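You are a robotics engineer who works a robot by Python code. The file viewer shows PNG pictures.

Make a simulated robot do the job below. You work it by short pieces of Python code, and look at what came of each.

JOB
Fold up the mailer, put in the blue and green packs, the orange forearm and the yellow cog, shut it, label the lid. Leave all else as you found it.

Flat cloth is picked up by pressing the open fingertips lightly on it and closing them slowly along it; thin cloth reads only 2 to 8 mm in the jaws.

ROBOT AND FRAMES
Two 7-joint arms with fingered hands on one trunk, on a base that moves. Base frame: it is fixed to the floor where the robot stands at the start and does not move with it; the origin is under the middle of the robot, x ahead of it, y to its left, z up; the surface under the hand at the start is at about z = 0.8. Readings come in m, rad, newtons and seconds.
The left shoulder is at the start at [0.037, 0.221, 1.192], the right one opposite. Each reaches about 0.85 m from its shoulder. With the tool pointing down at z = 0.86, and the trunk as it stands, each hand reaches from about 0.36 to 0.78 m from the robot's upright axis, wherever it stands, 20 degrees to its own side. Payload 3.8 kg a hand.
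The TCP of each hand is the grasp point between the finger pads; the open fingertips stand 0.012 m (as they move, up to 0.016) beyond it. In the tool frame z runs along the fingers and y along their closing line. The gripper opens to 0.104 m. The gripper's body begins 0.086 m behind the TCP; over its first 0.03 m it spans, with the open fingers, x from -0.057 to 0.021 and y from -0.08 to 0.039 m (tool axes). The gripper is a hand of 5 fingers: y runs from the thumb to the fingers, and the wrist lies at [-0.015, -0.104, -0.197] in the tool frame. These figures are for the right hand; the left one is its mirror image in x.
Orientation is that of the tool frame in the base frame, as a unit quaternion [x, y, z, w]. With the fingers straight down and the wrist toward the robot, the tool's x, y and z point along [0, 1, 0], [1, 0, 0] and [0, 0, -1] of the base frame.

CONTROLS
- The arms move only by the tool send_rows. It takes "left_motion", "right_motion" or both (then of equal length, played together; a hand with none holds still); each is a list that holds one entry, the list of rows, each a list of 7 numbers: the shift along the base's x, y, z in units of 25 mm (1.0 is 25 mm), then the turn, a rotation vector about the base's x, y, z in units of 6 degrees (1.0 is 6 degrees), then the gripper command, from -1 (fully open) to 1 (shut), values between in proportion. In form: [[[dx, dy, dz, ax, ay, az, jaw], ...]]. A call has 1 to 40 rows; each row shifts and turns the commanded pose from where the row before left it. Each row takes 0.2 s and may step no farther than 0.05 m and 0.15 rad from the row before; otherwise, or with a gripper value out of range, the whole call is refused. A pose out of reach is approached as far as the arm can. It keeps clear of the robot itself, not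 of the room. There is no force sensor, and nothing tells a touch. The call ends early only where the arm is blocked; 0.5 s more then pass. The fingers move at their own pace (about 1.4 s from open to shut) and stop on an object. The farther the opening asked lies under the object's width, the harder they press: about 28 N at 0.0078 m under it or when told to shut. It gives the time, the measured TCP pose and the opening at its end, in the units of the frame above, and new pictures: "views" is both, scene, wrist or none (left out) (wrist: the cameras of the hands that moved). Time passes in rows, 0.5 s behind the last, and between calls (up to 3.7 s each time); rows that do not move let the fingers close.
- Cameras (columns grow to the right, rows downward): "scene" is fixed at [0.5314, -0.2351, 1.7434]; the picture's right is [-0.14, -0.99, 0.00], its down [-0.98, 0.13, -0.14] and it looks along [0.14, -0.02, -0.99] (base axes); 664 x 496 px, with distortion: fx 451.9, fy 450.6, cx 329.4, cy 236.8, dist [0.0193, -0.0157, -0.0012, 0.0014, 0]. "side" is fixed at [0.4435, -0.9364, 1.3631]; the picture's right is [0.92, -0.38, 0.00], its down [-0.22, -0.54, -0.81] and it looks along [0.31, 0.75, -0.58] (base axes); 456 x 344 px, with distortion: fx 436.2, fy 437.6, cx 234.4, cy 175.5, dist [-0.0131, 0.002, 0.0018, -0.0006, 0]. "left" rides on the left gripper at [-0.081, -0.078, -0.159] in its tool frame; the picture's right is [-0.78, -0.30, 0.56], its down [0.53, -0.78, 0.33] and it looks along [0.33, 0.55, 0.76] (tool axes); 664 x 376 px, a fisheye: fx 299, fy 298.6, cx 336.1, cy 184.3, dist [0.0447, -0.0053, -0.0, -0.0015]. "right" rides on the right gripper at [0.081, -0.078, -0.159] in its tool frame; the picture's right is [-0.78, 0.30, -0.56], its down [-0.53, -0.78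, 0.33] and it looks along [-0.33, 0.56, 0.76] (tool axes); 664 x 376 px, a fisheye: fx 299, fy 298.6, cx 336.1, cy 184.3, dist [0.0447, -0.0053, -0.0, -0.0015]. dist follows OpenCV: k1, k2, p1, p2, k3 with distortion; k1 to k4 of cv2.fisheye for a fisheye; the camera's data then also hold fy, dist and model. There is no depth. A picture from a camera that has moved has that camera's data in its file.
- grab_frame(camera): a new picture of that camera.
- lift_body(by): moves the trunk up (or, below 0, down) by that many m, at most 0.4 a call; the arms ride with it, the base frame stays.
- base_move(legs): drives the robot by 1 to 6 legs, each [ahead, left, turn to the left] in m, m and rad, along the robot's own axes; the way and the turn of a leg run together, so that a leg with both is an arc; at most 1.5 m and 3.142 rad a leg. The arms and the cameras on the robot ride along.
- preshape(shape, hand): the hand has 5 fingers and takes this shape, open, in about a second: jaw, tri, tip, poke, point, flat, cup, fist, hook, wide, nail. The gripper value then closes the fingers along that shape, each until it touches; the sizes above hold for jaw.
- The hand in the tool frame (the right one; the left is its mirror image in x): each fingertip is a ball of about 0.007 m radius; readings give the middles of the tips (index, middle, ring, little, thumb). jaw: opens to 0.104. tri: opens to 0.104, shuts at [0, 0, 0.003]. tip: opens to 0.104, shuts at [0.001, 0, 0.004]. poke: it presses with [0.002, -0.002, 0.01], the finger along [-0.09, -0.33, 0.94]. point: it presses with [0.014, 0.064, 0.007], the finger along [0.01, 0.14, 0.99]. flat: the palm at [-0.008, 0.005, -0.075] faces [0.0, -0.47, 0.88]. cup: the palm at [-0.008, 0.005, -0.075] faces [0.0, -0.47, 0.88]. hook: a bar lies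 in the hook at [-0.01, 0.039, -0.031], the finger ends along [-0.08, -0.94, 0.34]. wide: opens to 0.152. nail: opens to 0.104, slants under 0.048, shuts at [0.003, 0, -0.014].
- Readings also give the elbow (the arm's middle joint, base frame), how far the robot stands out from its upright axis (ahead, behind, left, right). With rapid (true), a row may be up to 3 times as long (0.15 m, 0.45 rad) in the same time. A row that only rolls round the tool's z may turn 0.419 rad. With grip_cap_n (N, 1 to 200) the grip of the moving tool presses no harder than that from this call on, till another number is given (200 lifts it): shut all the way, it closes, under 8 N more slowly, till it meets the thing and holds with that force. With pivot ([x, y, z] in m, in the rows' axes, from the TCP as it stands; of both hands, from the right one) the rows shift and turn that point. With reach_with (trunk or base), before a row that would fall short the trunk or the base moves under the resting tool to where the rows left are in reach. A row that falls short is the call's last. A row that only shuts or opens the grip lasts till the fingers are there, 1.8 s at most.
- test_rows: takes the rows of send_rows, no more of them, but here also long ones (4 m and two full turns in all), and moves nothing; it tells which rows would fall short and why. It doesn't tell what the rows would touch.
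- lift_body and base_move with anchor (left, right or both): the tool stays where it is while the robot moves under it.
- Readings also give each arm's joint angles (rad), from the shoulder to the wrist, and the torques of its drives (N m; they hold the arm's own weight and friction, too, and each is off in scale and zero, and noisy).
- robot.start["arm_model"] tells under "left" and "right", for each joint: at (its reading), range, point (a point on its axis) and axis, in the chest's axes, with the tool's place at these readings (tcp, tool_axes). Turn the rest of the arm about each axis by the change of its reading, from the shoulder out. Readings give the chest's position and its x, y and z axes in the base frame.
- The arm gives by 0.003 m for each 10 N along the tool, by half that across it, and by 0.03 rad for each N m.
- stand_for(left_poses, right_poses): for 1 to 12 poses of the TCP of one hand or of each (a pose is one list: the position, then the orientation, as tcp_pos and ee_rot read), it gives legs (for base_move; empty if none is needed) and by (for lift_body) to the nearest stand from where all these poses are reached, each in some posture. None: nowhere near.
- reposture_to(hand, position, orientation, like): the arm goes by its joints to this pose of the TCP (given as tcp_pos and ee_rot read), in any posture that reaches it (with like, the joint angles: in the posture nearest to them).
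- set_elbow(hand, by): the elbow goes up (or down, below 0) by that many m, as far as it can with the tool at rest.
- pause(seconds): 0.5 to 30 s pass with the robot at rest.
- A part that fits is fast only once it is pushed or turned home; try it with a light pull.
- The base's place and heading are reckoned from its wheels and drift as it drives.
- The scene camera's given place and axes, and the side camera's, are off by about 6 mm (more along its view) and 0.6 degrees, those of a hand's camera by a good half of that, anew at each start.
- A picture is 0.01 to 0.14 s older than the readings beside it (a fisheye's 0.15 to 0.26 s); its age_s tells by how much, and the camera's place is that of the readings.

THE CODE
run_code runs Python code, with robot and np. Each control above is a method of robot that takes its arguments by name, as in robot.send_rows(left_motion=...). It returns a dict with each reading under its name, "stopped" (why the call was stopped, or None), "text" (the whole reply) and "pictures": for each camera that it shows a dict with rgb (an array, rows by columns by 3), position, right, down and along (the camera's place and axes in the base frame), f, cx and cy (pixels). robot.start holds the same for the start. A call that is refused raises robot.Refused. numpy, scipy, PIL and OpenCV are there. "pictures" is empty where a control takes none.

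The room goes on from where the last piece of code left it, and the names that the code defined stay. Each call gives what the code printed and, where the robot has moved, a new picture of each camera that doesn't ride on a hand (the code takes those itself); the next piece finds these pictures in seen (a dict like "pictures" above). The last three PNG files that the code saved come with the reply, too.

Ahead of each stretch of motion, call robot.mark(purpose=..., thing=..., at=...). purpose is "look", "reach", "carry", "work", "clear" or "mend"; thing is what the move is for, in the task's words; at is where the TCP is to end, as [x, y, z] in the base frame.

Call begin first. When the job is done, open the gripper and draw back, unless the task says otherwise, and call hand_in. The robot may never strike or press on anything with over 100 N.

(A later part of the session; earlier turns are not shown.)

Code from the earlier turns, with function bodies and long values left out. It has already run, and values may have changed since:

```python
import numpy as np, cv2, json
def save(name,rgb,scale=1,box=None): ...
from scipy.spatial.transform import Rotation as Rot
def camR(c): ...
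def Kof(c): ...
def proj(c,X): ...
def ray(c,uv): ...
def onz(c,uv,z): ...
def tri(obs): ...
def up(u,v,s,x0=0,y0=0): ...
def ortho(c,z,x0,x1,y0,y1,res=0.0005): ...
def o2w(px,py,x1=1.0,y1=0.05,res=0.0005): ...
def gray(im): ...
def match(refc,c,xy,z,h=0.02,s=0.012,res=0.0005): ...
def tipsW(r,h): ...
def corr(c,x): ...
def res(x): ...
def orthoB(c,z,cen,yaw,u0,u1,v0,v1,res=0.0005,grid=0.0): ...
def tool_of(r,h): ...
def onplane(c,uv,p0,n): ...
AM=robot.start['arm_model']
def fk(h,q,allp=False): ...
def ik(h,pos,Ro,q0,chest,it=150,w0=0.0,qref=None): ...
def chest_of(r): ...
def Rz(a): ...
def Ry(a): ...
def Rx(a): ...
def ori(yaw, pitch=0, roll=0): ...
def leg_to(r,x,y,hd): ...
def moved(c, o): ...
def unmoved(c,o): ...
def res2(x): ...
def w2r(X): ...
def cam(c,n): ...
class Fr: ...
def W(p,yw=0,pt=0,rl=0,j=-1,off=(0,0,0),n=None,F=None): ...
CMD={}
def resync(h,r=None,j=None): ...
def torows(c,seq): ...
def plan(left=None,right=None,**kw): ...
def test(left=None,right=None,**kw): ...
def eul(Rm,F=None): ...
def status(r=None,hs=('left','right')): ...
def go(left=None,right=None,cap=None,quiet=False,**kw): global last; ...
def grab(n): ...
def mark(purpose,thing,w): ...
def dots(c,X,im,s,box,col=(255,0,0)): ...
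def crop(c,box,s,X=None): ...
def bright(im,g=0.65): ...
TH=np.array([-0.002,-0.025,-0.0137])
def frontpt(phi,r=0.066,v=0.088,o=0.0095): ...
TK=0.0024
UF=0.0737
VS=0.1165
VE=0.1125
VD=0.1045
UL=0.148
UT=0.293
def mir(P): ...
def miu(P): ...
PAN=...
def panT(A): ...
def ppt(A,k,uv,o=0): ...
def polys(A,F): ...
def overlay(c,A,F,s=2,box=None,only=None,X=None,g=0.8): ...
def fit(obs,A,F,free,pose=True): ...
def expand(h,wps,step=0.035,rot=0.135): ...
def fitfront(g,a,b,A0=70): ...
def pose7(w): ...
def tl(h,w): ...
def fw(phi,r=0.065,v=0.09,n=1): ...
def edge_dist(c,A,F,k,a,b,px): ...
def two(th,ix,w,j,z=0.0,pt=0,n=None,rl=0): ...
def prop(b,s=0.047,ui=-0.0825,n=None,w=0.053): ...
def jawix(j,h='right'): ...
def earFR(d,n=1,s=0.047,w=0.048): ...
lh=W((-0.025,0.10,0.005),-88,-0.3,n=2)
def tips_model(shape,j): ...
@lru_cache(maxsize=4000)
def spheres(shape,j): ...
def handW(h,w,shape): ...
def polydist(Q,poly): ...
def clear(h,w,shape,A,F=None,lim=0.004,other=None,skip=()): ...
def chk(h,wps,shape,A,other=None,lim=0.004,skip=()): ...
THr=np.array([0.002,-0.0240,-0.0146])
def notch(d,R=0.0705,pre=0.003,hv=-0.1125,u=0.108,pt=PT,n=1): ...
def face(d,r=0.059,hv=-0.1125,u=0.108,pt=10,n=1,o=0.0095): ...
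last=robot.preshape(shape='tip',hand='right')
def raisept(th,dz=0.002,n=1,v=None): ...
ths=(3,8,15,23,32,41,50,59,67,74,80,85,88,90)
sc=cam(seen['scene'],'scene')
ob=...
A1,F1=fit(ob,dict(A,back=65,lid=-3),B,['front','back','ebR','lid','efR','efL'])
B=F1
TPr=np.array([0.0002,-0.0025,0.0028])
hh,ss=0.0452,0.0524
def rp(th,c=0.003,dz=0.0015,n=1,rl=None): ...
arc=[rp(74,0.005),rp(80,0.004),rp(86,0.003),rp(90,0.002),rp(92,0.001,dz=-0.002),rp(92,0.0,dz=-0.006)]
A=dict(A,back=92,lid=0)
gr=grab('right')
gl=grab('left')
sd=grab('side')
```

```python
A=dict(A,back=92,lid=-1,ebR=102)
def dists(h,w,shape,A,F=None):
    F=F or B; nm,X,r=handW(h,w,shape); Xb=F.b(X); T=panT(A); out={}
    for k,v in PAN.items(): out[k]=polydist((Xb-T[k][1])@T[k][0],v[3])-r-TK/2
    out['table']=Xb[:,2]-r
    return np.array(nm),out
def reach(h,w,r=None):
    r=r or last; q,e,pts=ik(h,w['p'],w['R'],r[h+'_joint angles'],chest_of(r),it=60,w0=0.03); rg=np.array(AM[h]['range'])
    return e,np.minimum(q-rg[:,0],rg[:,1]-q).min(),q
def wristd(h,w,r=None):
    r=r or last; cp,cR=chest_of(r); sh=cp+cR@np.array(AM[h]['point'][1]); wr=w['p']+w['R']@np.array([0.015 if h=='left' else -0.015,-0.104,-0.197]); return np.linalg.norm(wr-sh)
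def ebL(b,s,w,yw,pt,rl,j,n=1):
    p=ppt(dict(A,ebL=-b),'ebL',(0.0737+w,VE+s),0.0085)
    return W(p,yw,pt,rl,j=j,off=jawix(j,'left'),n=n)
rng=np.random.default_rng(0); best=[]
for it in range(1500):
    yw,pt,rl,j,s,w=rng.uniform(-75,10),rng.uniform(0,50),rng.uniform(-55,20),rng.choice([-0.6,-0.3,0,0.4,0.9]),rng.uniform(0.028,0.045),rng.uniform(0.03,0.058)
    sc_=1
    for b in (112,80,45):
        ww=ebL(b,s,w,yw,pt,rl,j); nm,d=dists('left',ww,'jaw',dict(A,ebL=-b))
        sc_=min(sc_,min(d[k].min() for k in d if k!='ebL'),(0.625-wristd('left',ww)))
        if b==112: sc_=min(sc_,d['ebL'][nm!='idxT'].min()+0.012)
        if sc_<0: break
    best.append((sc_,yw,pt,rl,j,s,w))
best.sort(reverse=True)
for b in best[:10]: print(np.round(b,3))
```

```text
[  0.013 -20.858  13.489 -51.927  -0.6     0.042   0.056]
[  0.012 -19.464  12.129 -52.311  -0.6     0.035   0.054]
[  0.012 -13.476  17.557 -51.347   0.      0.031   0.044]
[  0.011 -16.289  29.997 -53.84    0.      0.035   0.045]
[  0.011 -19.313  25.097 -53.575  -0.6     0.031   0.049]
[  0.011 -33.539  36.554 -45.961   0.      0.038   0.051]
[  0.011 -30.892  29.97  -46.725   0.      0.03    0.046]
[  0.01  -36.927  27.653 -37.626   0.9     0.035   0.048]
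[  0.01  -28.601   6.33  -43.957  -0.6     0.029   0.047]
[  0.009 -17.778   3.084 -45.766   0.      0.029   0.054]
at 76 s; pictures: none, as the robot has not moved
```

```python
O=(-20,20,-50,-0.2)
def eL(b,n=1,s=0.034): return ebL(b,s,0.05,*O,n=n)
lw=[W((-0.025,0.105,0.04),-84,0,-3,j=-0.9,n=2),W((0.0,0.125,0.055),-52,10,-27,j=-0.5,off=jawix(-0.5,'left')),W((0.045,0.148,0.051),*O[:3],j=O[3],off=jawix(O[3],'left'))]
arc=[eL(b) for b in (5,25,45,65,83,99,112)]
chk('left',lw,'jaw',A,other=(CMD['right'],'tip'),lim=0.008)
for b,w in zip((5,25,45,65,83,99,112),arc): print(b,clear('left',w,'jaw',dict(A,ebL=-b),lim=0.008),round(wristd('left',w),3))
test(left=lw+arc)
```

```text
11 ['ebL:ringM 6']
12 ['ebL:ringM 5']
13 ['ebL:midM 1']
5 ['ebL:ringT -8'] 0.553
25 ['ebL:midM -6'] 0.562
45 ['ebL:idxT 1'] 0.569
65 ['ebL:idxT 1'] 0.572
83 ['ebL:idxT 1'] 0.573
99 ['ebL:idxT 1'] 0.571
112 ['ebL:idxT 1'] 0.568
21 rows: every row is in reach
left fingertips at the last pose, as now bent (base frame): [[0.702, -0.195, 0.857], [0.708, -0.186, 0.843], [0.714, -0.174, 0.832], [0.713, -0.149, 0.832], [0.595, -0.173, 0.829]]
at 78 s; pictures: scene, side
```

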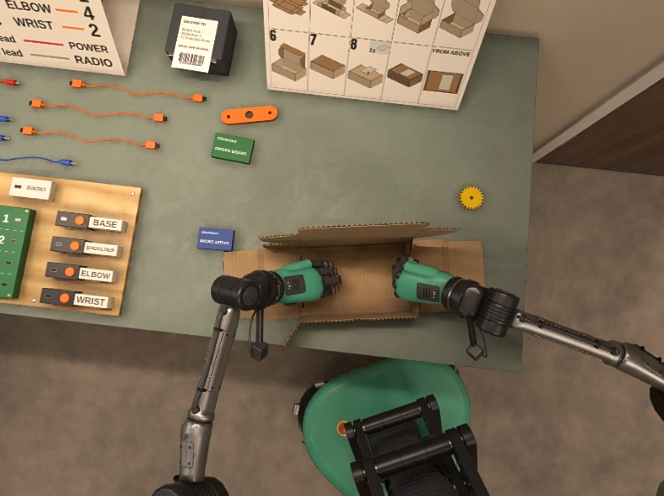

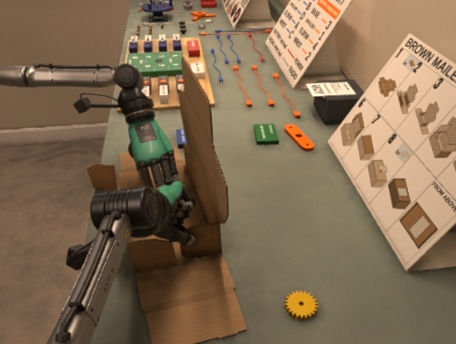

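```python
mark('reach','mailer back left ear',lw[-1])
go(left=lw,quiet=True)
g0=grab('left')
mark('work','mailer back left ear',arc[-1])
go(left=arc); status(hs=['right'])
gl=grab('left'); sc=grab('scene'); save('a.png',overlay(g0,A,B)); save('b.png',overlay(gl,dict(A,ebL=-112),B)); save('c.png',overlay(sc,dict(A,ebL=-112),B,4,(190,170,510,390)))
```

```text
t 83.6 7 rows
left jaw tcp [0.0708 0.12   0.0405] ypr [-19.4  19.8 -50.1] err mm [ 0.   2.7 -1.4] deg [-0.   0.1  0.5] w 0.0617
   idx [0.1058 0.1106 0.0509] mid [0.1106 0.121  0.0381] thumb [0.033  0.1208 0.0298] | tool idx [-0.0062, 0.037, 0.004] th [0.0006, -0.0392, 0.0028]
   q [0.763, 0.532, -0.724, 1.042, 2.035, -0.808, -0.501] tau [15.14, 1.74, 4.21, 5.12, 0.78, -0.18, 0.08] elbow [-0.36  0.27  0.2 ]
right tip tcp [ 0.0218 -0.0989  0.0466] ypr [ 91.7   0.4 -33.7] err mm [3.5 0.2 5.5] deg [ 0.3 -0.7 -0.5] w 0.0002
   idx [ 0.0224 -0.0947  0.0418] mid [-0.0031 -0.1028  0.1001] thumb [ 0.0248 -0.1093  0.0445] | tool idx [0.0021, 0.0041, 0.0044] th [-0.0011, -0.0106, 0.0032]
   q [0.632, 0.853, -0.929, 2.002, 0.717, -0.787, -0.553] tau [3.01, 3.88, -0.86, 1.14, 1.11, -0.71, 0.17] elbow [-0.22 -0.5   0.22]
at 84 s; pictures: scene, side, a.png, b.png, c.png
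```

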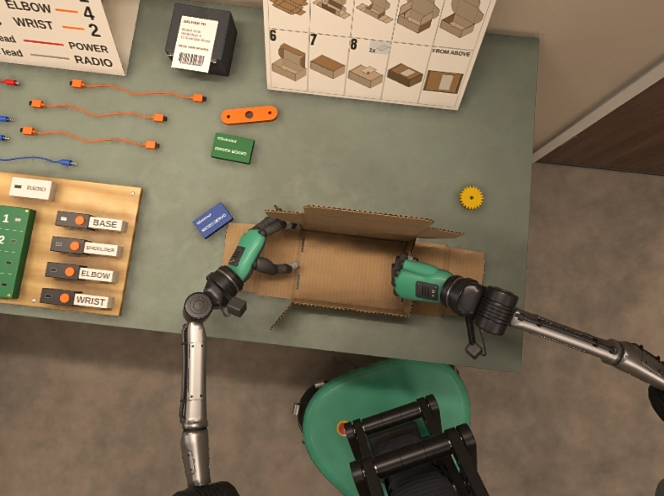

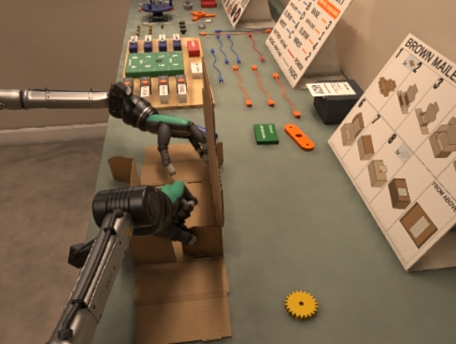

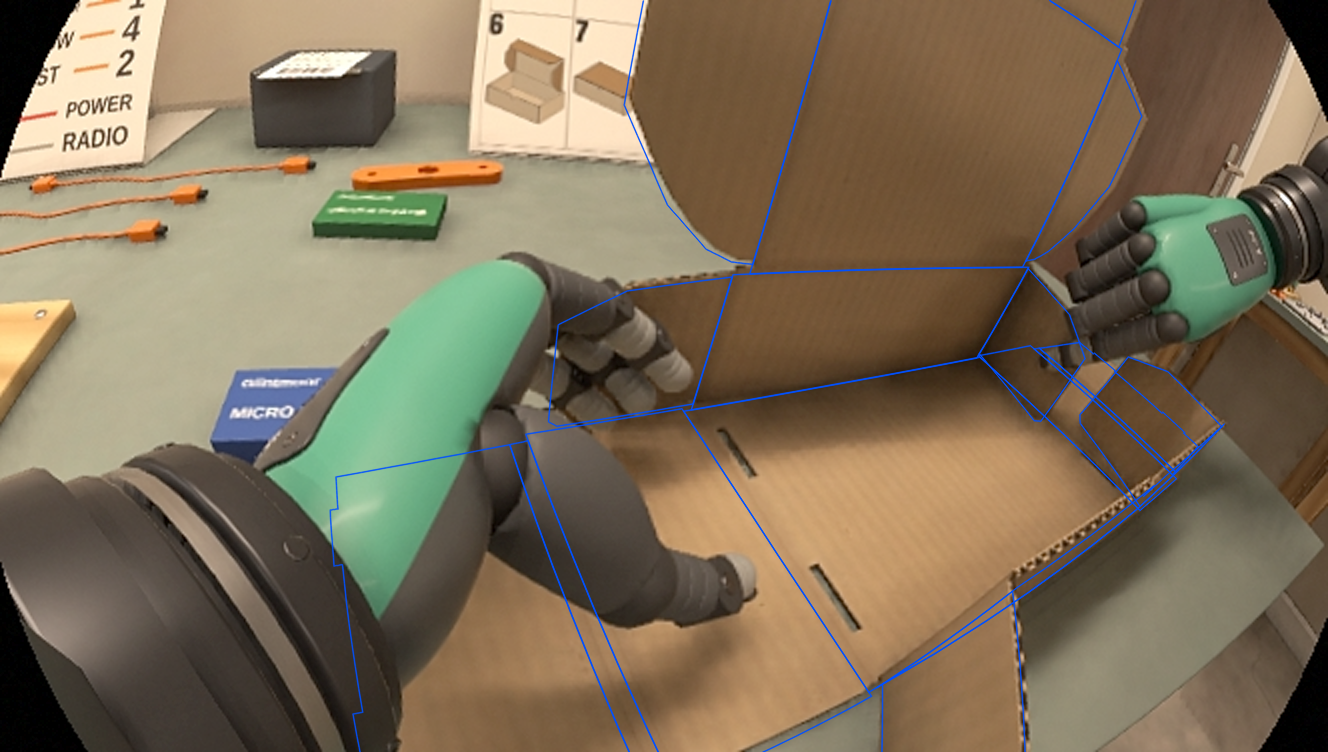

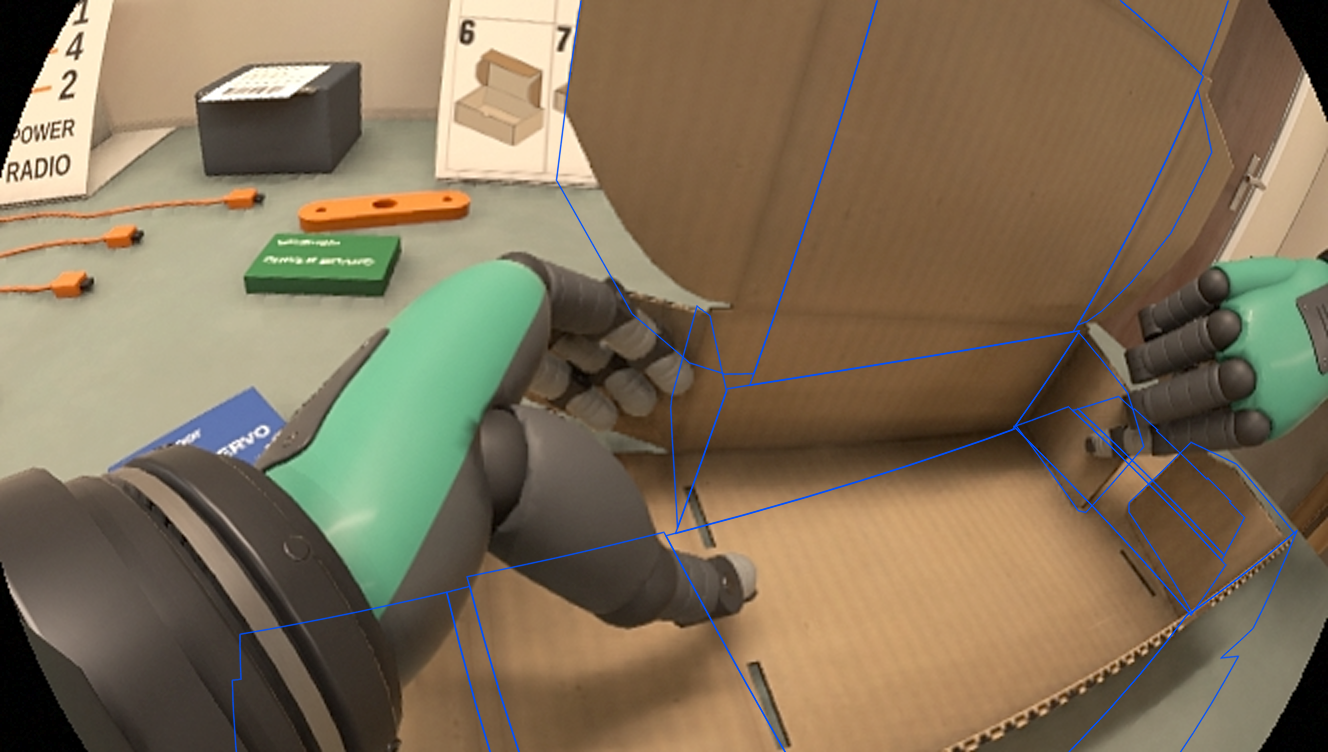

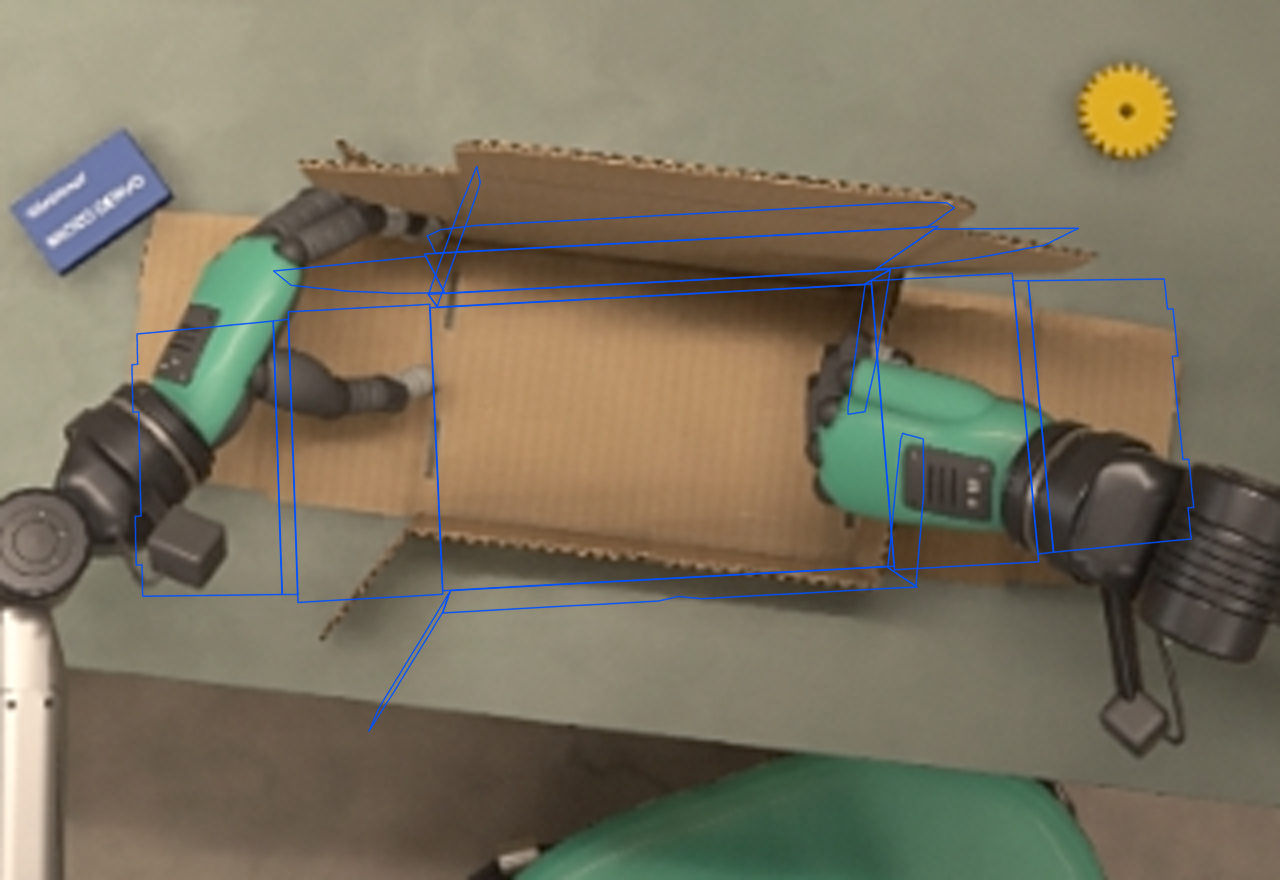

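```python
ob=[(gl,'base',(0.039,0.109),up(700,517,2)),(gl,'base',(-0.039,0.109),up(769,708,2)),(gl,'base',(0.039,-0.109),up(1139,572,2)),(gl,'lid',(UL,VD),up(731,305,2)),(gl,'lid',(UT,-VD),up(1208,75,2)),(gl,'ebR',(0.079,-0.180),up(1085,510,2)),
(sc,'efL',(-0.131,0.182),up(321,638,4,190,170)),(sc,'front',(-0.149,VE),up(408,533,4,190,170)),(sc,'front',(-0.149,-VE),up(880,585,4,190,170)),(sc,'iL',(0.068,0.2705),up(157,211,4,190,170)),(sc,'iR',(0.068,-0.2705),up(1176,331,4,190,170)),(sc,'ebL',(0.131,0.182),up(341,143,4,190,170)),(sc,'dL',(0.2645,0.17),up(300,162,4,190,170)),(sc,'dR',(0.2645,-0.17),up(1097,255,4,190,170))]
A1,F1=fit(ob,dict(A,ebL=-35),B,['front','back','ebR','lid','efL','ebL'])
print(F1.b(tipsW(last,'left')),F1.b(tipsW(last,'right')))
save('b.png',overlay(gl,A1,F1)); save('c.png',overlay(sc,A1,F1,4,(190,170,510,390)))
```

```text
cen [ 0.5711 -0.2868] yaw -19.14 {'front': np.float64(96.4), 'back': np.float64(76.8), 'ebR': np.float64(122.8), 'lid': np.float64(12.0), 'efL': np.float64(-69.0), 'ebL': np.float64(-16.8)} res [  5.1  10.1  -3.1  12.5 -28.6 -34.8   2.3  -0.4   2.4   7.2  -0.4   1.3   0.3  -0.4  -1.8  -5.9  -3.6   5.1   4.3  -2.    2.1  19.1   1.7   1.1   6.6 -11.9
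   4.    4.3]
[[0.0732 0.1288 0.0509]
 [0.0752 0.1401 0.0381]
 [0.0763 0.1527 0.0276]
 [0.0734 0.1717 0.023 ]
 [0.0001 0.1202 0.0298]] [[ 0.0444 -0.091   0.0418]
 [ 0.0218 -0.1052  0.1001]
 [ 0.0312 -0.103   0.1149]
 [ 0.0387 -0.1032  0.125 ]
 [ 0.0505 -0.1045  0.0445]]
at 84 s; pictures: b.png, c.png
```

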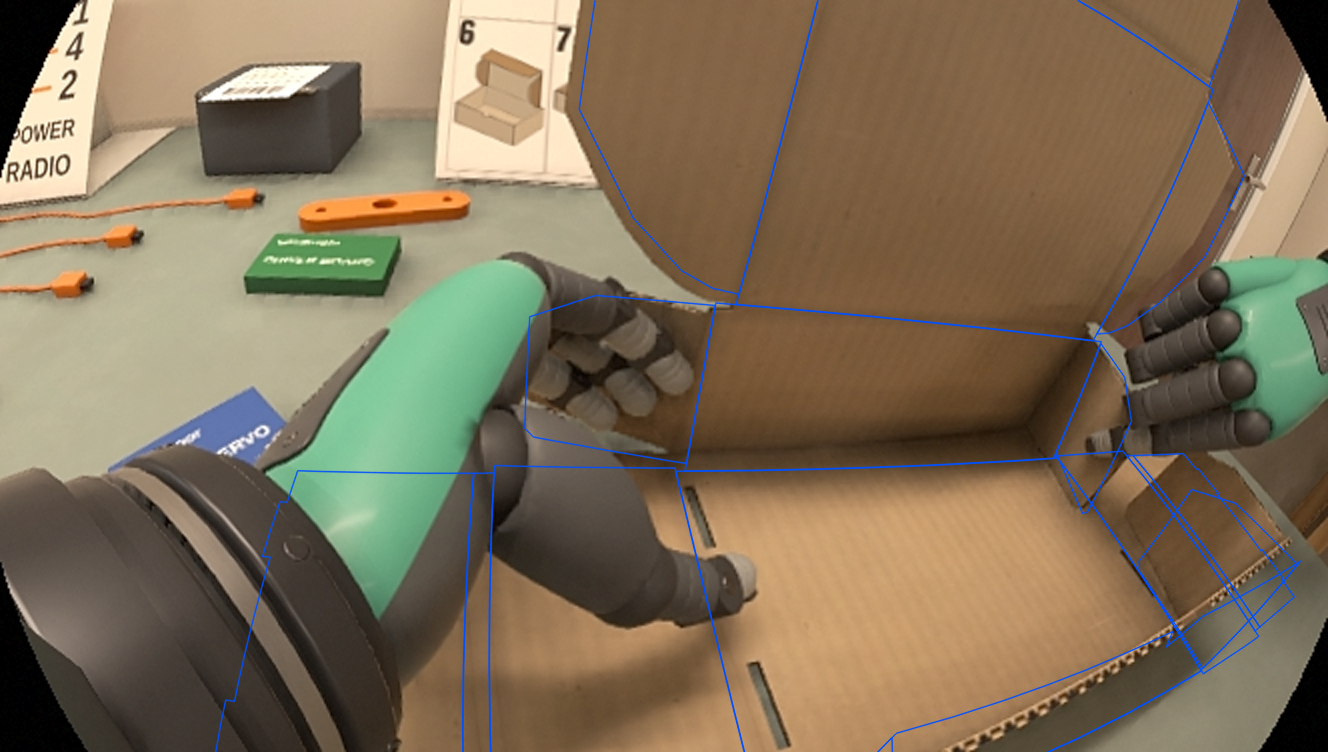

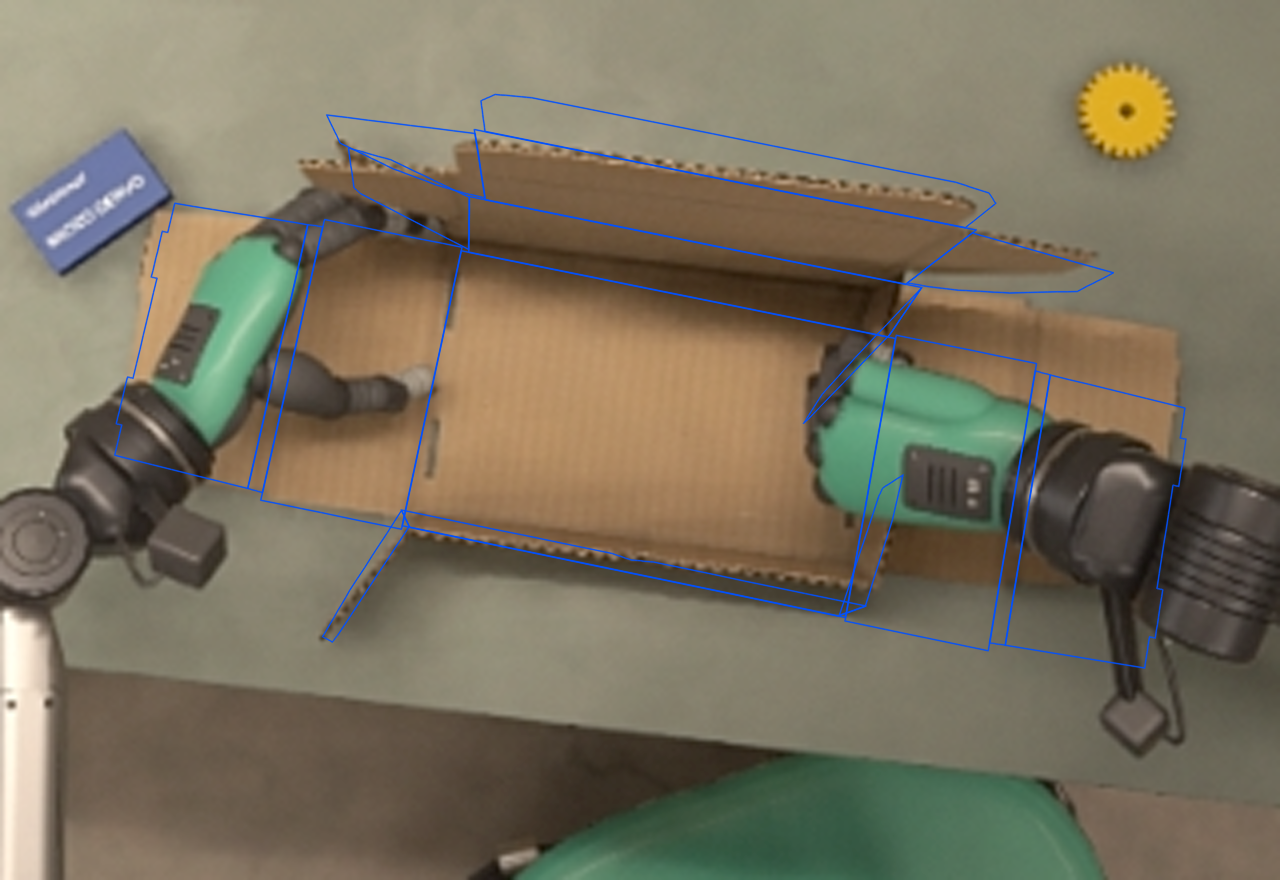

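```python
ob[2]=(gl,'base',(-0.039,-0.109),up(1139,572,2))
A1,F1=fit(ob,dict(A,ebL=-35),B,['front','back','ebR','lid','efL','ebL'])
print(F1.b(tipsW(last,'left')),F1.b(tipsW(last,'right')))
save('b.png',overlay(gl,A1,F1)); save('c.png',overlay(sc,A1,F1,4,(190,170,510,390)))
```

```text
cen [ 0.5875 -0.2926] yaw -14.39 {'front': np.float64(83.1), 'back': np.float64(90.0), 'ebR': np.float64(99.1), 'lid': np.float64(2.0), 'efL': np.float64(-56.5), 'ebL': np.float64(-26.4)} res [-0.5  1.8 -1.1 -0.4 -1.7  1.5 -1.4  3.  -0.2  3.1 -0.1 -2.2  0.4 -0.5  1.  -0.4  0.7  0.8  1.6 -0.1  2.   0.1 -0.3 -0.2  0.9 -1.2  1.4 -1. ]
[[ 0.0663  0.1238  0.0509]
 [ 0.0692  0.1349  0.0381]
 [ 0.0714  0.1474  0.0276]
 [ 0.0701  0.1665  0.023 ]
 [-0.0072  0.1213  0.0298]] [[ 0.0194 -0.0928  0.0418]
 [-0.0043 -0.1051  0.1001]
 [ 0.0053 -0.1037  0.1149]
 [ 0.0127 -0.1046  0.125 ]
 [ 0.0244 -0.1068  0.0445]]
at 84 s; pictures: b.png, c.png
```

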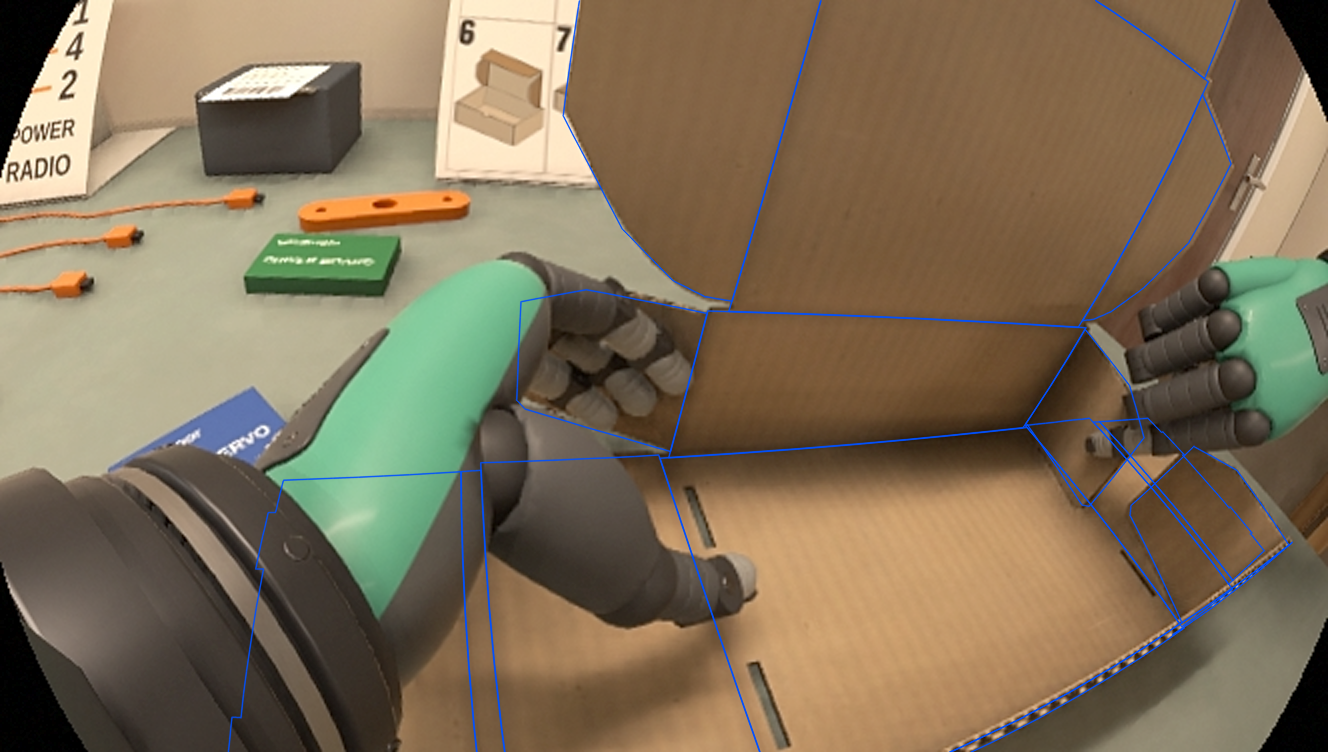

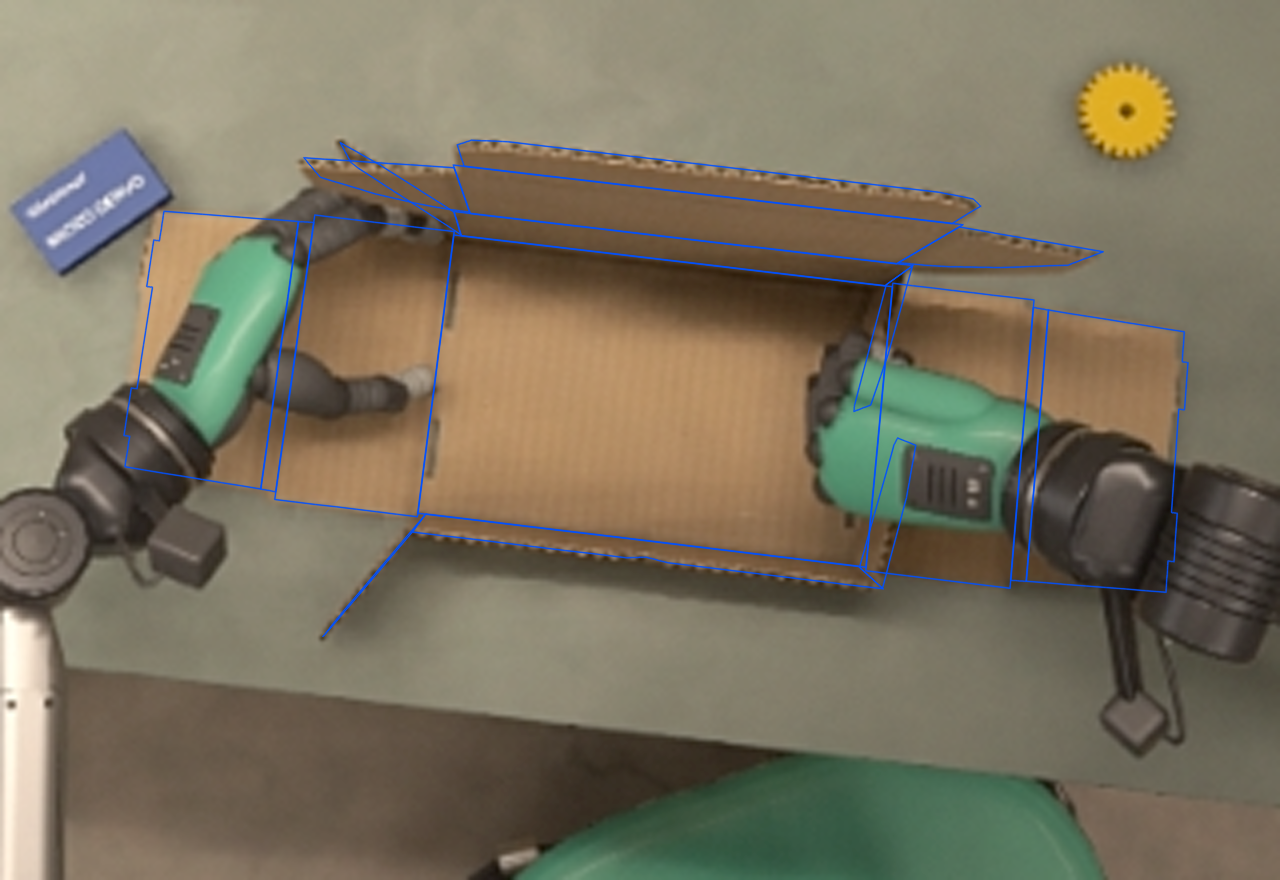

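```python
B=F1; A=A1
print(PAN)
status()
cs=grab('scene'); cd=grab('side'); cl=grab('left'); cr=grab('right')
save('a.png',overlay(cs,A,B,s=2,box=(100,60,600,496)))
save('b.png',overlay(cd,A,B,s=2))
save('c.png',np.vstack([bright(cl['rgb']),bright(cr['rgb'])]),1.4)
```

```text
{'base': (None, None, None, [(0.0737, 0.1165), (0.0737, -0.1165), (-0.0737, -0.1165), (-0.0737, 0.1165)]), 'front': ('base', (-0.0737, 0), (0, 1), [(-0.0737, 0.1125), (-0.149, 0.1125), (-0.149, 0.01), (-0.138, 0), (-0.149, -0.01), (-0.149, -0.1125), (-0.0737, -0.1125)]), 'back': ('base', (0.0737, 0), (0, -1), [(0.0737, 0.1125), (0.148, 0.1125), (0.148, -0.1125), (0.0737, -0.1125)]), 'lid': ('back', (0.148, 0), (0, -1), [(0.148, 0.1045), (0.293, 0.1045), (0.293, -0.1045), (0.148, -0.1045)]), 'tuck': ('lid', (0.293, 0), (0, -1), [(0.293, 0.1), (0.343, 0.1), (0.357, 0.094), (0.363, 0.08), (0.363, -0.08), (0.357, -0.094), (0.343, -0.1), (0.293, -0.1)]), 'efL': ('front', (0, 0.1125), (1, 0), [(-0.0775, 0.1125), (-0.0775, 0.178), (-0.081, 0.182), (-0.131, 0.182), (-0.1435, 0.157), (-0.147, 0.1125)]), 'ebL': ('back', (0, 0.1125), (1, 0), [(0.0775, 0.1125), (0.0775, 0.178), (0.081, 0.182), (0.131, 0.182), (0.1435, 0.157), (0.147, 0.1125)]), 'dL': ('lid', (0, 0.1045), (1, 0), [(0.1525, 0.1045), (0.154, 0.115), (0.16, 0.128), (0.178, 0.148), (0.212, 0.17), (0.2645, 0.17), (0.286, 0.1045)]), 'oL': ('base', (0, 0.1165), (1, 0), [(0.0755, 0.1165), (0.0755, 0.191), (-0.0755, 0.191), (-0.0755, 0.1165)]), 'sL': ('oL', (0, 0.191), (1, 0), [(0.0715, 0.191), (0.071, 0.199), (-0.071, 0.199), (-0.0715, 0.191)]), 'iL': ('sL', (0, 0.199), (1, 0), [(0.071, 0.199), (0.068, 0.2705), (0.052, 0.2705), (0.052, 0.2735), (0.027, 0.2735), (0.027, 0.2705), (-0.027, 0.2705), (-0.027, 0.2735), (-0.052, 0.2735), (-0.052, 0.2705), (-0.068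, 0.2705), (-0.071, 0.199)]), 'efR': ('front', (0, -0.1125), (-1, 0), [(-0.0775, -0.1125), (-0.0775, -0.178), (-0.081, -0.182), (-0.131, -0.182), (-0.1435, -0.157), (-0.147, -0.1125)]), 'ebR': ('back', (0, -0.1125), (-1, 0), [(0.0775, -0.1125), (0.0775, -0.178), (0.081, -0.182), (0.131, -0.182), (0.1435, -0.157), (0.147, -0.1125)]), 'dR': ('lid', (0, -0.1045), (-1, 0), [(0.1525, -0.1045), (0.154, -0.115), (0.16, -0.128), (0.178, -0.148), (0.212, -0.17), (0.2645, -0.17), (0.286, -0.1045)]), 'oR': ('base', (0, -0.1165), (-1, 0), [(0.0755, -0.1165), (0.0755, -0.191), (-0.0755, -0.191), (-0.0755, -0.1165)]), 'sR': ('oR', (0, -0.191), (-1, 0), [(0.0715, -0.191), (0.071, -0.199), (-0.071, -0.199), (-0.0715, -0.191)]), 'iR': ('sR', (0, -0.199), (-1, 0), [(0.071, -0.199), (0.068, -0.2705), (0.052, -0.2705), (0.052, -0.2735), (0.027, -0.2735), (0.027, -0.2705), (-0.027, -0.2705), (-0.027, -0.2735), (-0.052, -0.2735), (-0.052, -0.2705), (-0.068, -0.2705), (-0.071, -0.199)])}
left jaw tcp [0.0302 0.1271 0.0405] ypr [ -9.5  19.8 -50.1] err mm [-0.5  2.7 -1.4] deg [-0.   0.1  0.5] w 0.0617
   idx [0.0663 0.1238 0.0509] mid [0.0692 0.1349 0.0381] thumb [-0.0072  0.1213  0.0298] | tool idx [-0.0062, 0.037, 0.004] th [0.0006, -0.0392, 0.0028]
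   q [0.763, 0.532, -0.724, 1.042, 2.035, -0.808, -0.501] tau [15.14, 1.74, 4.21, 5.12, 0.78, -0.18, 0.08] elbow [-0.42  0.2   0.2 ]
right tip tcp [ 0.0196 -0.097   0.0466] ypr [101.6   0.4 -33.7] err mm [3.4 0.8 5.5] deg [ 0.4 -0.6 -0.5] w 0.0002
   idx [ 0.0194 -0.0928  0.0418] mid [-0.0043 -0.1051  0.1001] thumb [ 0.0244 -0.1068  0.0445] | tool idx [0.0021, 0.0041, 0.0044] th [-0.0011, -0.0106, 0.0032]
   q [0.632, 0.853, -0.929, 2.002, 0.717, -0.787, -0.553] tau [3.01, 3.88, -0.86, 1.14, 1.11, -0.71, 0.17] elbow [-0.15 -0.54  0.22]
at 84 s; pictures: a.png, b.png, c.png
```

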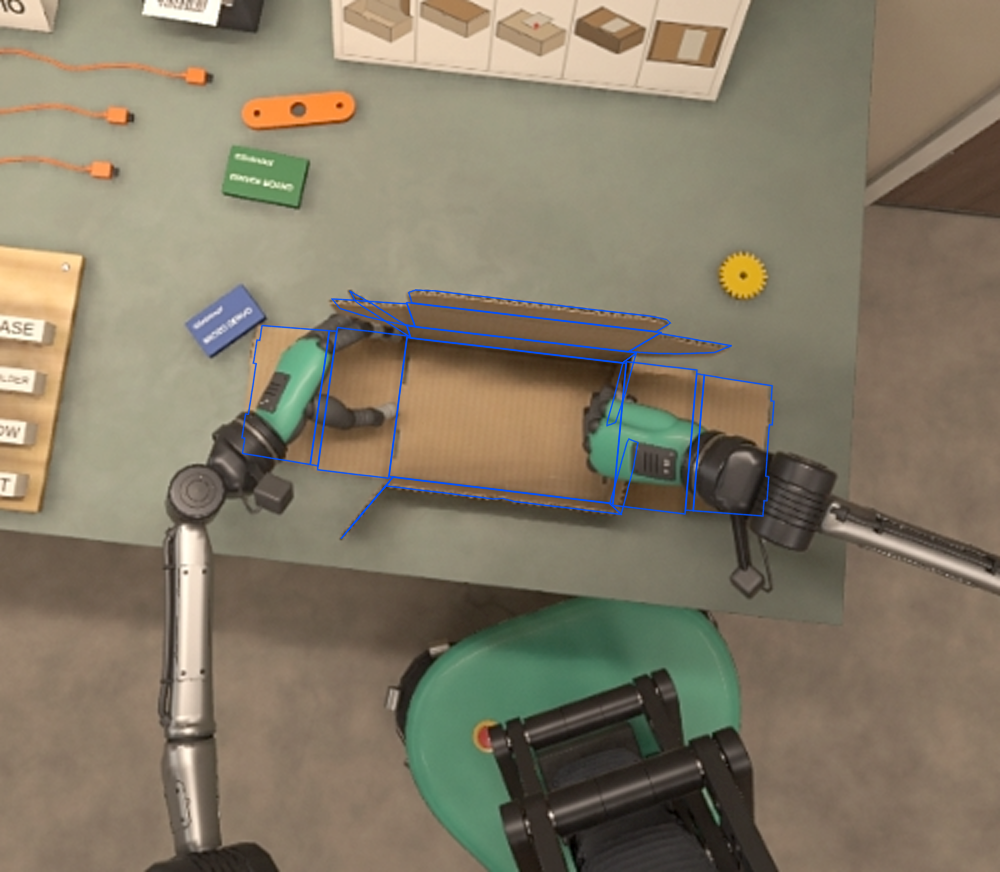

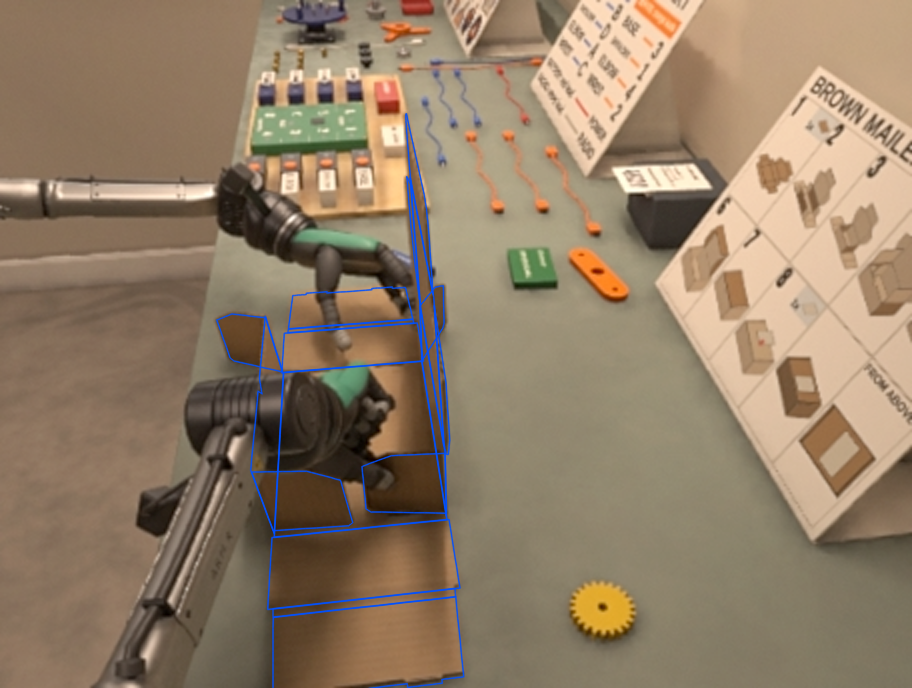

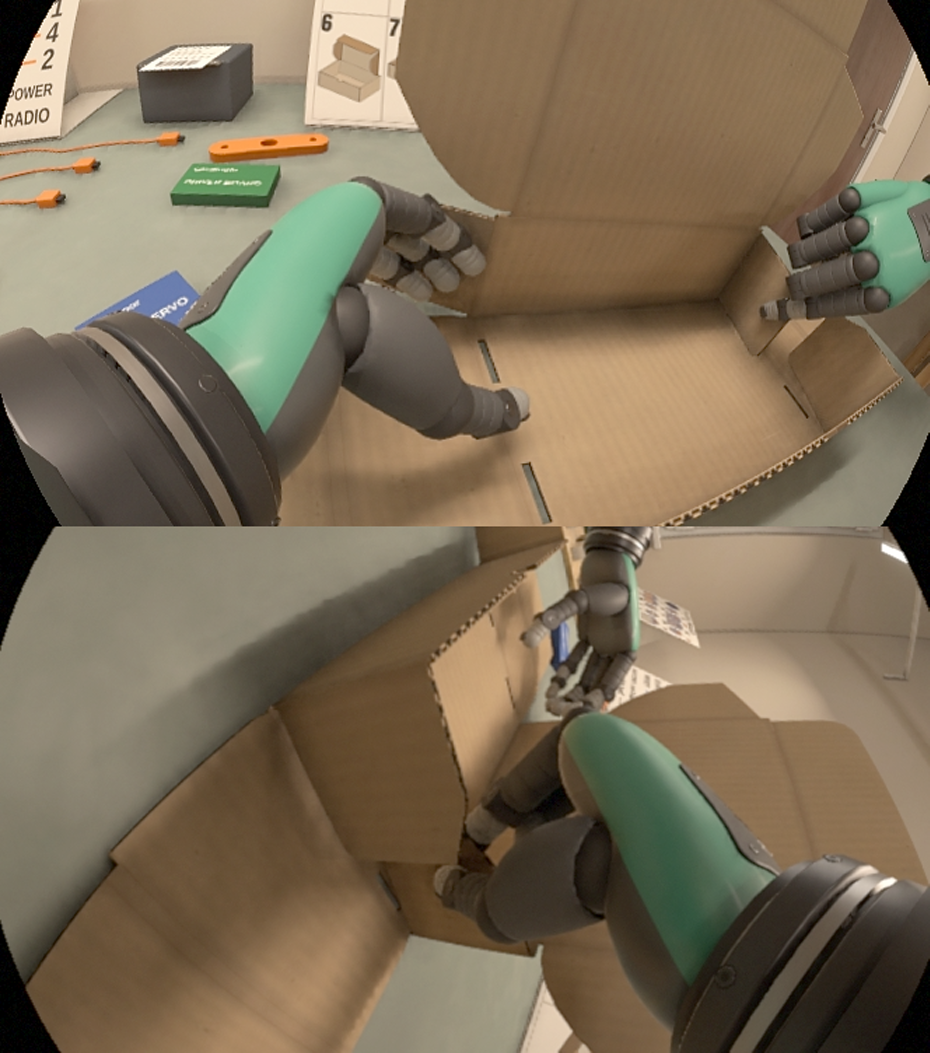

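```python
print({h:[np.round(r,2).tolist() for r in AM[h]['range']] for h in AM})
def earinfo(w,b,ear='ebL',h='left',shape='jaw',A0=None):
    A2=dict(A0 or A); A2[ear]=b
    nm,D=dists(h,w,shape,A2); i=D[ear].argmin()
    _,X,r=handW(h,w,shape); Xb=B.b(X); T=panT(A2)[ear]; loc=(Xb[i]-T[1])@T[0]
    oth={k:(nm[d.argmin()],round(d.min()*1000)) for k,d in D.items() if k!=ear and d.min()<0.008}
    return f'{nm[i]} d={D[ear][i]*1000:.1f} s={abs(loc[1])-0.1125:.3f} w={abs(loc[0])-0.0737:.3f} {oth} wr={wristd(h,w):.3f}'
for b,s,w,yw,pt,rl,j in [(15,.05,.05,-10,20,-55,0.2),(30,.054,.048,-12,20,-58,0.2),(45,.057,.046,-15,20,-58,.2),(60,.058,.044,-20,20,-58,.2),(75,.057,.042,-22,20,-58,.2),(90,.055,.04,-25,20,-58,.2),(105,.052,.04,-25,20,-58,.2)]:
    w_=ebL(b,s,w,yw,pt,rl,j); print(b,earinfo(w_,-b), B.b(w_['p']).round(3))
```

```text
{'left': [[-1.15, 2.97], [-0.4, 2.57], [-2.57, 2.57], [0.03, 2.51], [-2.86, 2.86], [-2.01, 2.01], [-3.0, 3.0]], 'right': [[-1.15, 2.97], [-0.4, 2.57], [-2.57, 2.57], [0.03, 2.51], [-2.86, 2.86], [-2.01, 2.01], [-3.0, 3.0]]}
15 midM d=-6.8 s=0.069 w=0.042 {} wr=0.612 [0.051 0.167 0.043]
30 midM d=-1.4 s=0.074 w=0.039 {} wr=0.636 [0.066 0.168 0.041]
45 idxT d=0.6 s=0.057 w=0.046 {} wr=0.656 [0.081 0.164 0.039]
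60 idxT d=0.6 s=0.058 w=0.044 {'table': (np.str_('litT'), 7)} wr=0.679 [0.093 0.157 0.037]
75 idxT d=0.6 s=0.057 w=0.042 {'table': (np.str_('litT'), 5)} wr=0.686 [0.101 0.144 0.035]
90 idxT d=0.6 s=0.055 w=0.040 {'table': (np.str_('litT'), 3)} wr=0.693 [0.103 0.131 0.033]
105 thT d=-2.8 s=-0.002 w=0.025 {'back': (np.str_('thT'), -3), 'table': (np.str_('litT'), 3)} wr=0.685 [0.101 0.117 0.033]
at 84 s; pictures: none, as the robot has not moved
```

```python
def chest_at(u,v,hd,r=None):
    r=r or last; cp,cR=chest_of(r); x0,y0,h0=r['robot x, y, heading']
    p=B.w((u,v,0)); h=B.yaw+np.radians(hd); Rz=Rot.from_euler('z',h-h0).as_matrix()
    return np.array([p[0],p[1],0])+Rz@(cp-np.array([x0,y0,0])),Rz@cR
def evalp(h,w,ch,q0=None):
    q,e,pts=ik(h,w['p'],w['R'],q0 if q0 is not None else last[h+'_joint angles'],ch,it=80,w0=0.03); rg=np.array(AM[h]['range'])
    m=np.minimum(q-rg[:,0],rg[:,1]-q); return e,m.min(),m.argmin(),q,B.b(pts[3])
KR=dict(hold=CMD['right'],lift0=W((0,-0.274,0.009),88,12,j=.35,off=THr),lift1=W((0,-0.14,0.15),88,26,j=.35,off=THr),push0=W((0,-0.275,0.06),88,50),push1=W((0,-0.10,0.09),88,50),pinch=W((0,-0.1125,0.035),88,0))
KL=dict(eb0=ebL(30,.054,.048,-12,20,-58,0.2),eb1=ebL(100,.055,.045,-25,20,-58,.2),lift0=W((0,0.274,0.009),-88,12,j=.35,off=TH),lift1=W((0,0.14,0.15),-88,26,j=.35,off=TH),push0=W((0,0.275,0.06),-88,50),push1=W((0,0.10,0.09),-88,50),pinch=W((0,0.1125,0.035),-88,0),hold=W((-0.025,0.07,0.005),-88,0))
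print(B.b(np.r_[last['robot x, y, heading'][:2],0]))
for st in [(-0.47,-0.21,24.6),(-0.45,0,0),(-0.42,0,0),(-0.45,-0.1,10),(-0.45,-0.05,0),(-0.48,0,0)]:
    ch=chest_at(*st); print(st)
    for h,K in (('right',KR),('left',KL)):
        s=''
        for k,w in K.items():
            e,m,i,q,el=evalp(h,w,ch); s+=f' {k}:{e*1000:.0f}/{m:.2f}(q{i+1})'
        print('  ',h,s)
```

```text
[-0.4706 -0.2101 -0.799 ]
(-0.47, -0.21, 24.6)
   right  hold:0/0.51(q4) lift0:0/0.67(q4) lift1:0/0.53(q4) push0:0/0.52(q5) push1:0/0.75(q5) pinch:0/0.71(q4)
   left  eb0:16/0.41(q4) eb1:65/0.41(q4) lift0:75/0.03(q4) lift1:1/0.12(q6) push0:137/0.03(q4) push1:45/0.05(q6) pinch:0/0.41(q6) hold:0/0.52(q6)
(-0.45, 0, 0)
   right  hold:0/0.59(q4) lift0:0/0.74(q6) lift1:0/0.79(q4) push0:0/0.27(q6) push1:0/0.61(q5) pinch:0/0.82(q4)
   left  eb0:0/0.86(q4) eb1:0/0.94(q5) lift0:0/0.71(q6) lift1:0/0.78(q4) push0:0/0.23(q6) push1:0/0.64(q5) pinch:0/0.82(q4) hold:0/0.78(q4)
(-0.42, 0, 0)
   right  hold:0/0.48(q4) lift0:0/0.81(q6) lift1:0/0.66(q4) push0:0/0.34(q6) push1:0/0.58(q5) pinch:0/0.70(q4)
   left  eb0:0/0.76(q4) eb1:0/0.93(q5) lift0:0/0.78(q6) lift1:0/0.65(q4) push0:0/0.29(q6) push1:0/0.62(q5) pinch:0/0.69(q4) hold:0/0.66(q4)
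(-0.45, -0.1, 10)
   right  hold:0/0.49(q4) lift0:0/0.82(q4) lift1:0/0.60(q4) push0:0/0.46(q5) push1:0/0.66(q5) pinch:0/0.71(q4)
   left  eb0:0/0.89(q5) eb1:0/0.83(q2) lift0:0/0.41(q6) lift1:0/0.55(q6) push0:37/0.05(q6) push1:0/0.40(q6) pinch:0/0.67(q6) hold:0/0.79(q6)
(-0.45, -0.05, 0)
   right  hold:0/0.60(q4) lift0:0/0.81(q6) lift1:0/0.76(q4) push0:0/0.42(q6) push1:0/0.67(q5) pinch:0/0.84(q4)
   left  eb0:0/0.89(q5) eb1:0/0.88(q5) lift0:0/0.61(q6) lift1:0/0.74(q6) push0:0/0.06(q6) push1:0/0.61(q6) pinch:0/0.81(q6) hold:0/0.77(q4)
(-0.48, 0, 0)
   right  hold:0/0.70(q4) lift0:0/0.67(q6) lift1:0/0.77(q6) push0:0/0.20(q6) push1:0/0.65(q5) pinch:0/0.80(q6)
   left  eb0:0/0.97(q4) eb1:0/0.91(q2) lift0:0/0.65(q6) lift1:0/0.77(q6) push0:0/0.16(q6) push1:0/0.67(q6) pinch:0/0.80(q6) hold:0/0.91(q6)
at 84 s; pictures: none, as the robot has not moved
```

```python
p=B.w((-0.425,0.0,0)); leg=leg_to(last,p[0],p[1],B.yaw); print(leg)
mark('reach','mailer: back-left ear',CMD['left'])
r=robot.base_move(legs=[leg],anchor='both'); last=r
print(r['stopped'], r['robot x, y, heading'], r['time']); print(r['text'][:400])
status()
cs=grab('scene'); cd=grab('side'); cl=grab('left'); cr=grab('right')
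save('a.png',overlay(cs,A,B,s=2,box=(100,60,600,496)))
save('b.png',overlay(cd,A,B,s=2))
save('c.png',np.vstack([overlay(cl,A,B,s=1),overlay(cr,A,B,s=1)]),1.4)
```

```text
[0.0899501793305646, 0.19711579790196396, -0.4290929161741011]
None [0.173, -0.1916, -0.251] 88.5
time: 88.5
left_tcp_pos: [0.6496, -0.1806, 0.8409]
left_ee_rot: [0.71, 0.545, -0.264, 0.36]
left_grip_width: 0.0632
left_shape: jaw
left_fingertips: [[-0.0057, 0.0383, 0.0031], [0.0109, 0.0382, 0.0039], [0.0271, 0.0393, 0.0011], [0.0426, 0.039, -0.0111], [0.0006, -0.0392, 0.0028]]
left_joint angles: [0.684, 1.21, -1.326, 1.979, 2.091, 0.25, -0.084]
left_joint torques: [8.69, 6.97, 6.75, 2.3, -0.51
left jaw tcp [0.0323 0.1239 0.0419] ypr [-10.2  20.4 -50.1] err mm [ 1.7 -0.5  0. ] deg [-0.1 -0.2  0.2] w 0.0632
   idx [0.0695 0.1216 0.053 ] mid [0.0714 0.1315 0.0397] thumb [-0.005   0.1183  0.031 ] | tool idx [-0.0057, 0.0383, 0.0031] th [0.0006, -0.0392, 0.0028]
   q [0.684, 1.21, -1.326, 1.979, 2.091, 0.25, -0.084] tau [8.69, 6.97, 6.75, 2.3, -0.51, 0.39, 0.1] elbow [-0.31  0.48  0.29]
right tip tcp [ 0.02   -0.0976  0.0469] ypr [101.6   0.6 -33.3] err mm [3.8 0.2 5.8] deg [ 0.6 -0.2 -0.4] w 0.0002
   idx [ 0.0198 -0.0934  0.0421] mid [-0.0035 -0.1059  0.1006] thumb [ 0.0248 -0.1074  0.0447] | tool idx [0.0021, 0.0041, 0.0044] th [-0.0011, -0.0106, 0.0032]
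   q [0.7, 1.014, -1.021, 2.033, 1.318, -0.688, -1.225] tau [3.65, 6.65, 0.09, 0.61, 0.22, -0.91, 0.06] elbow [-0.27 -0.46  0.26]
at 89 s; pictures: scene, side, a.png, b.png, c.png
```

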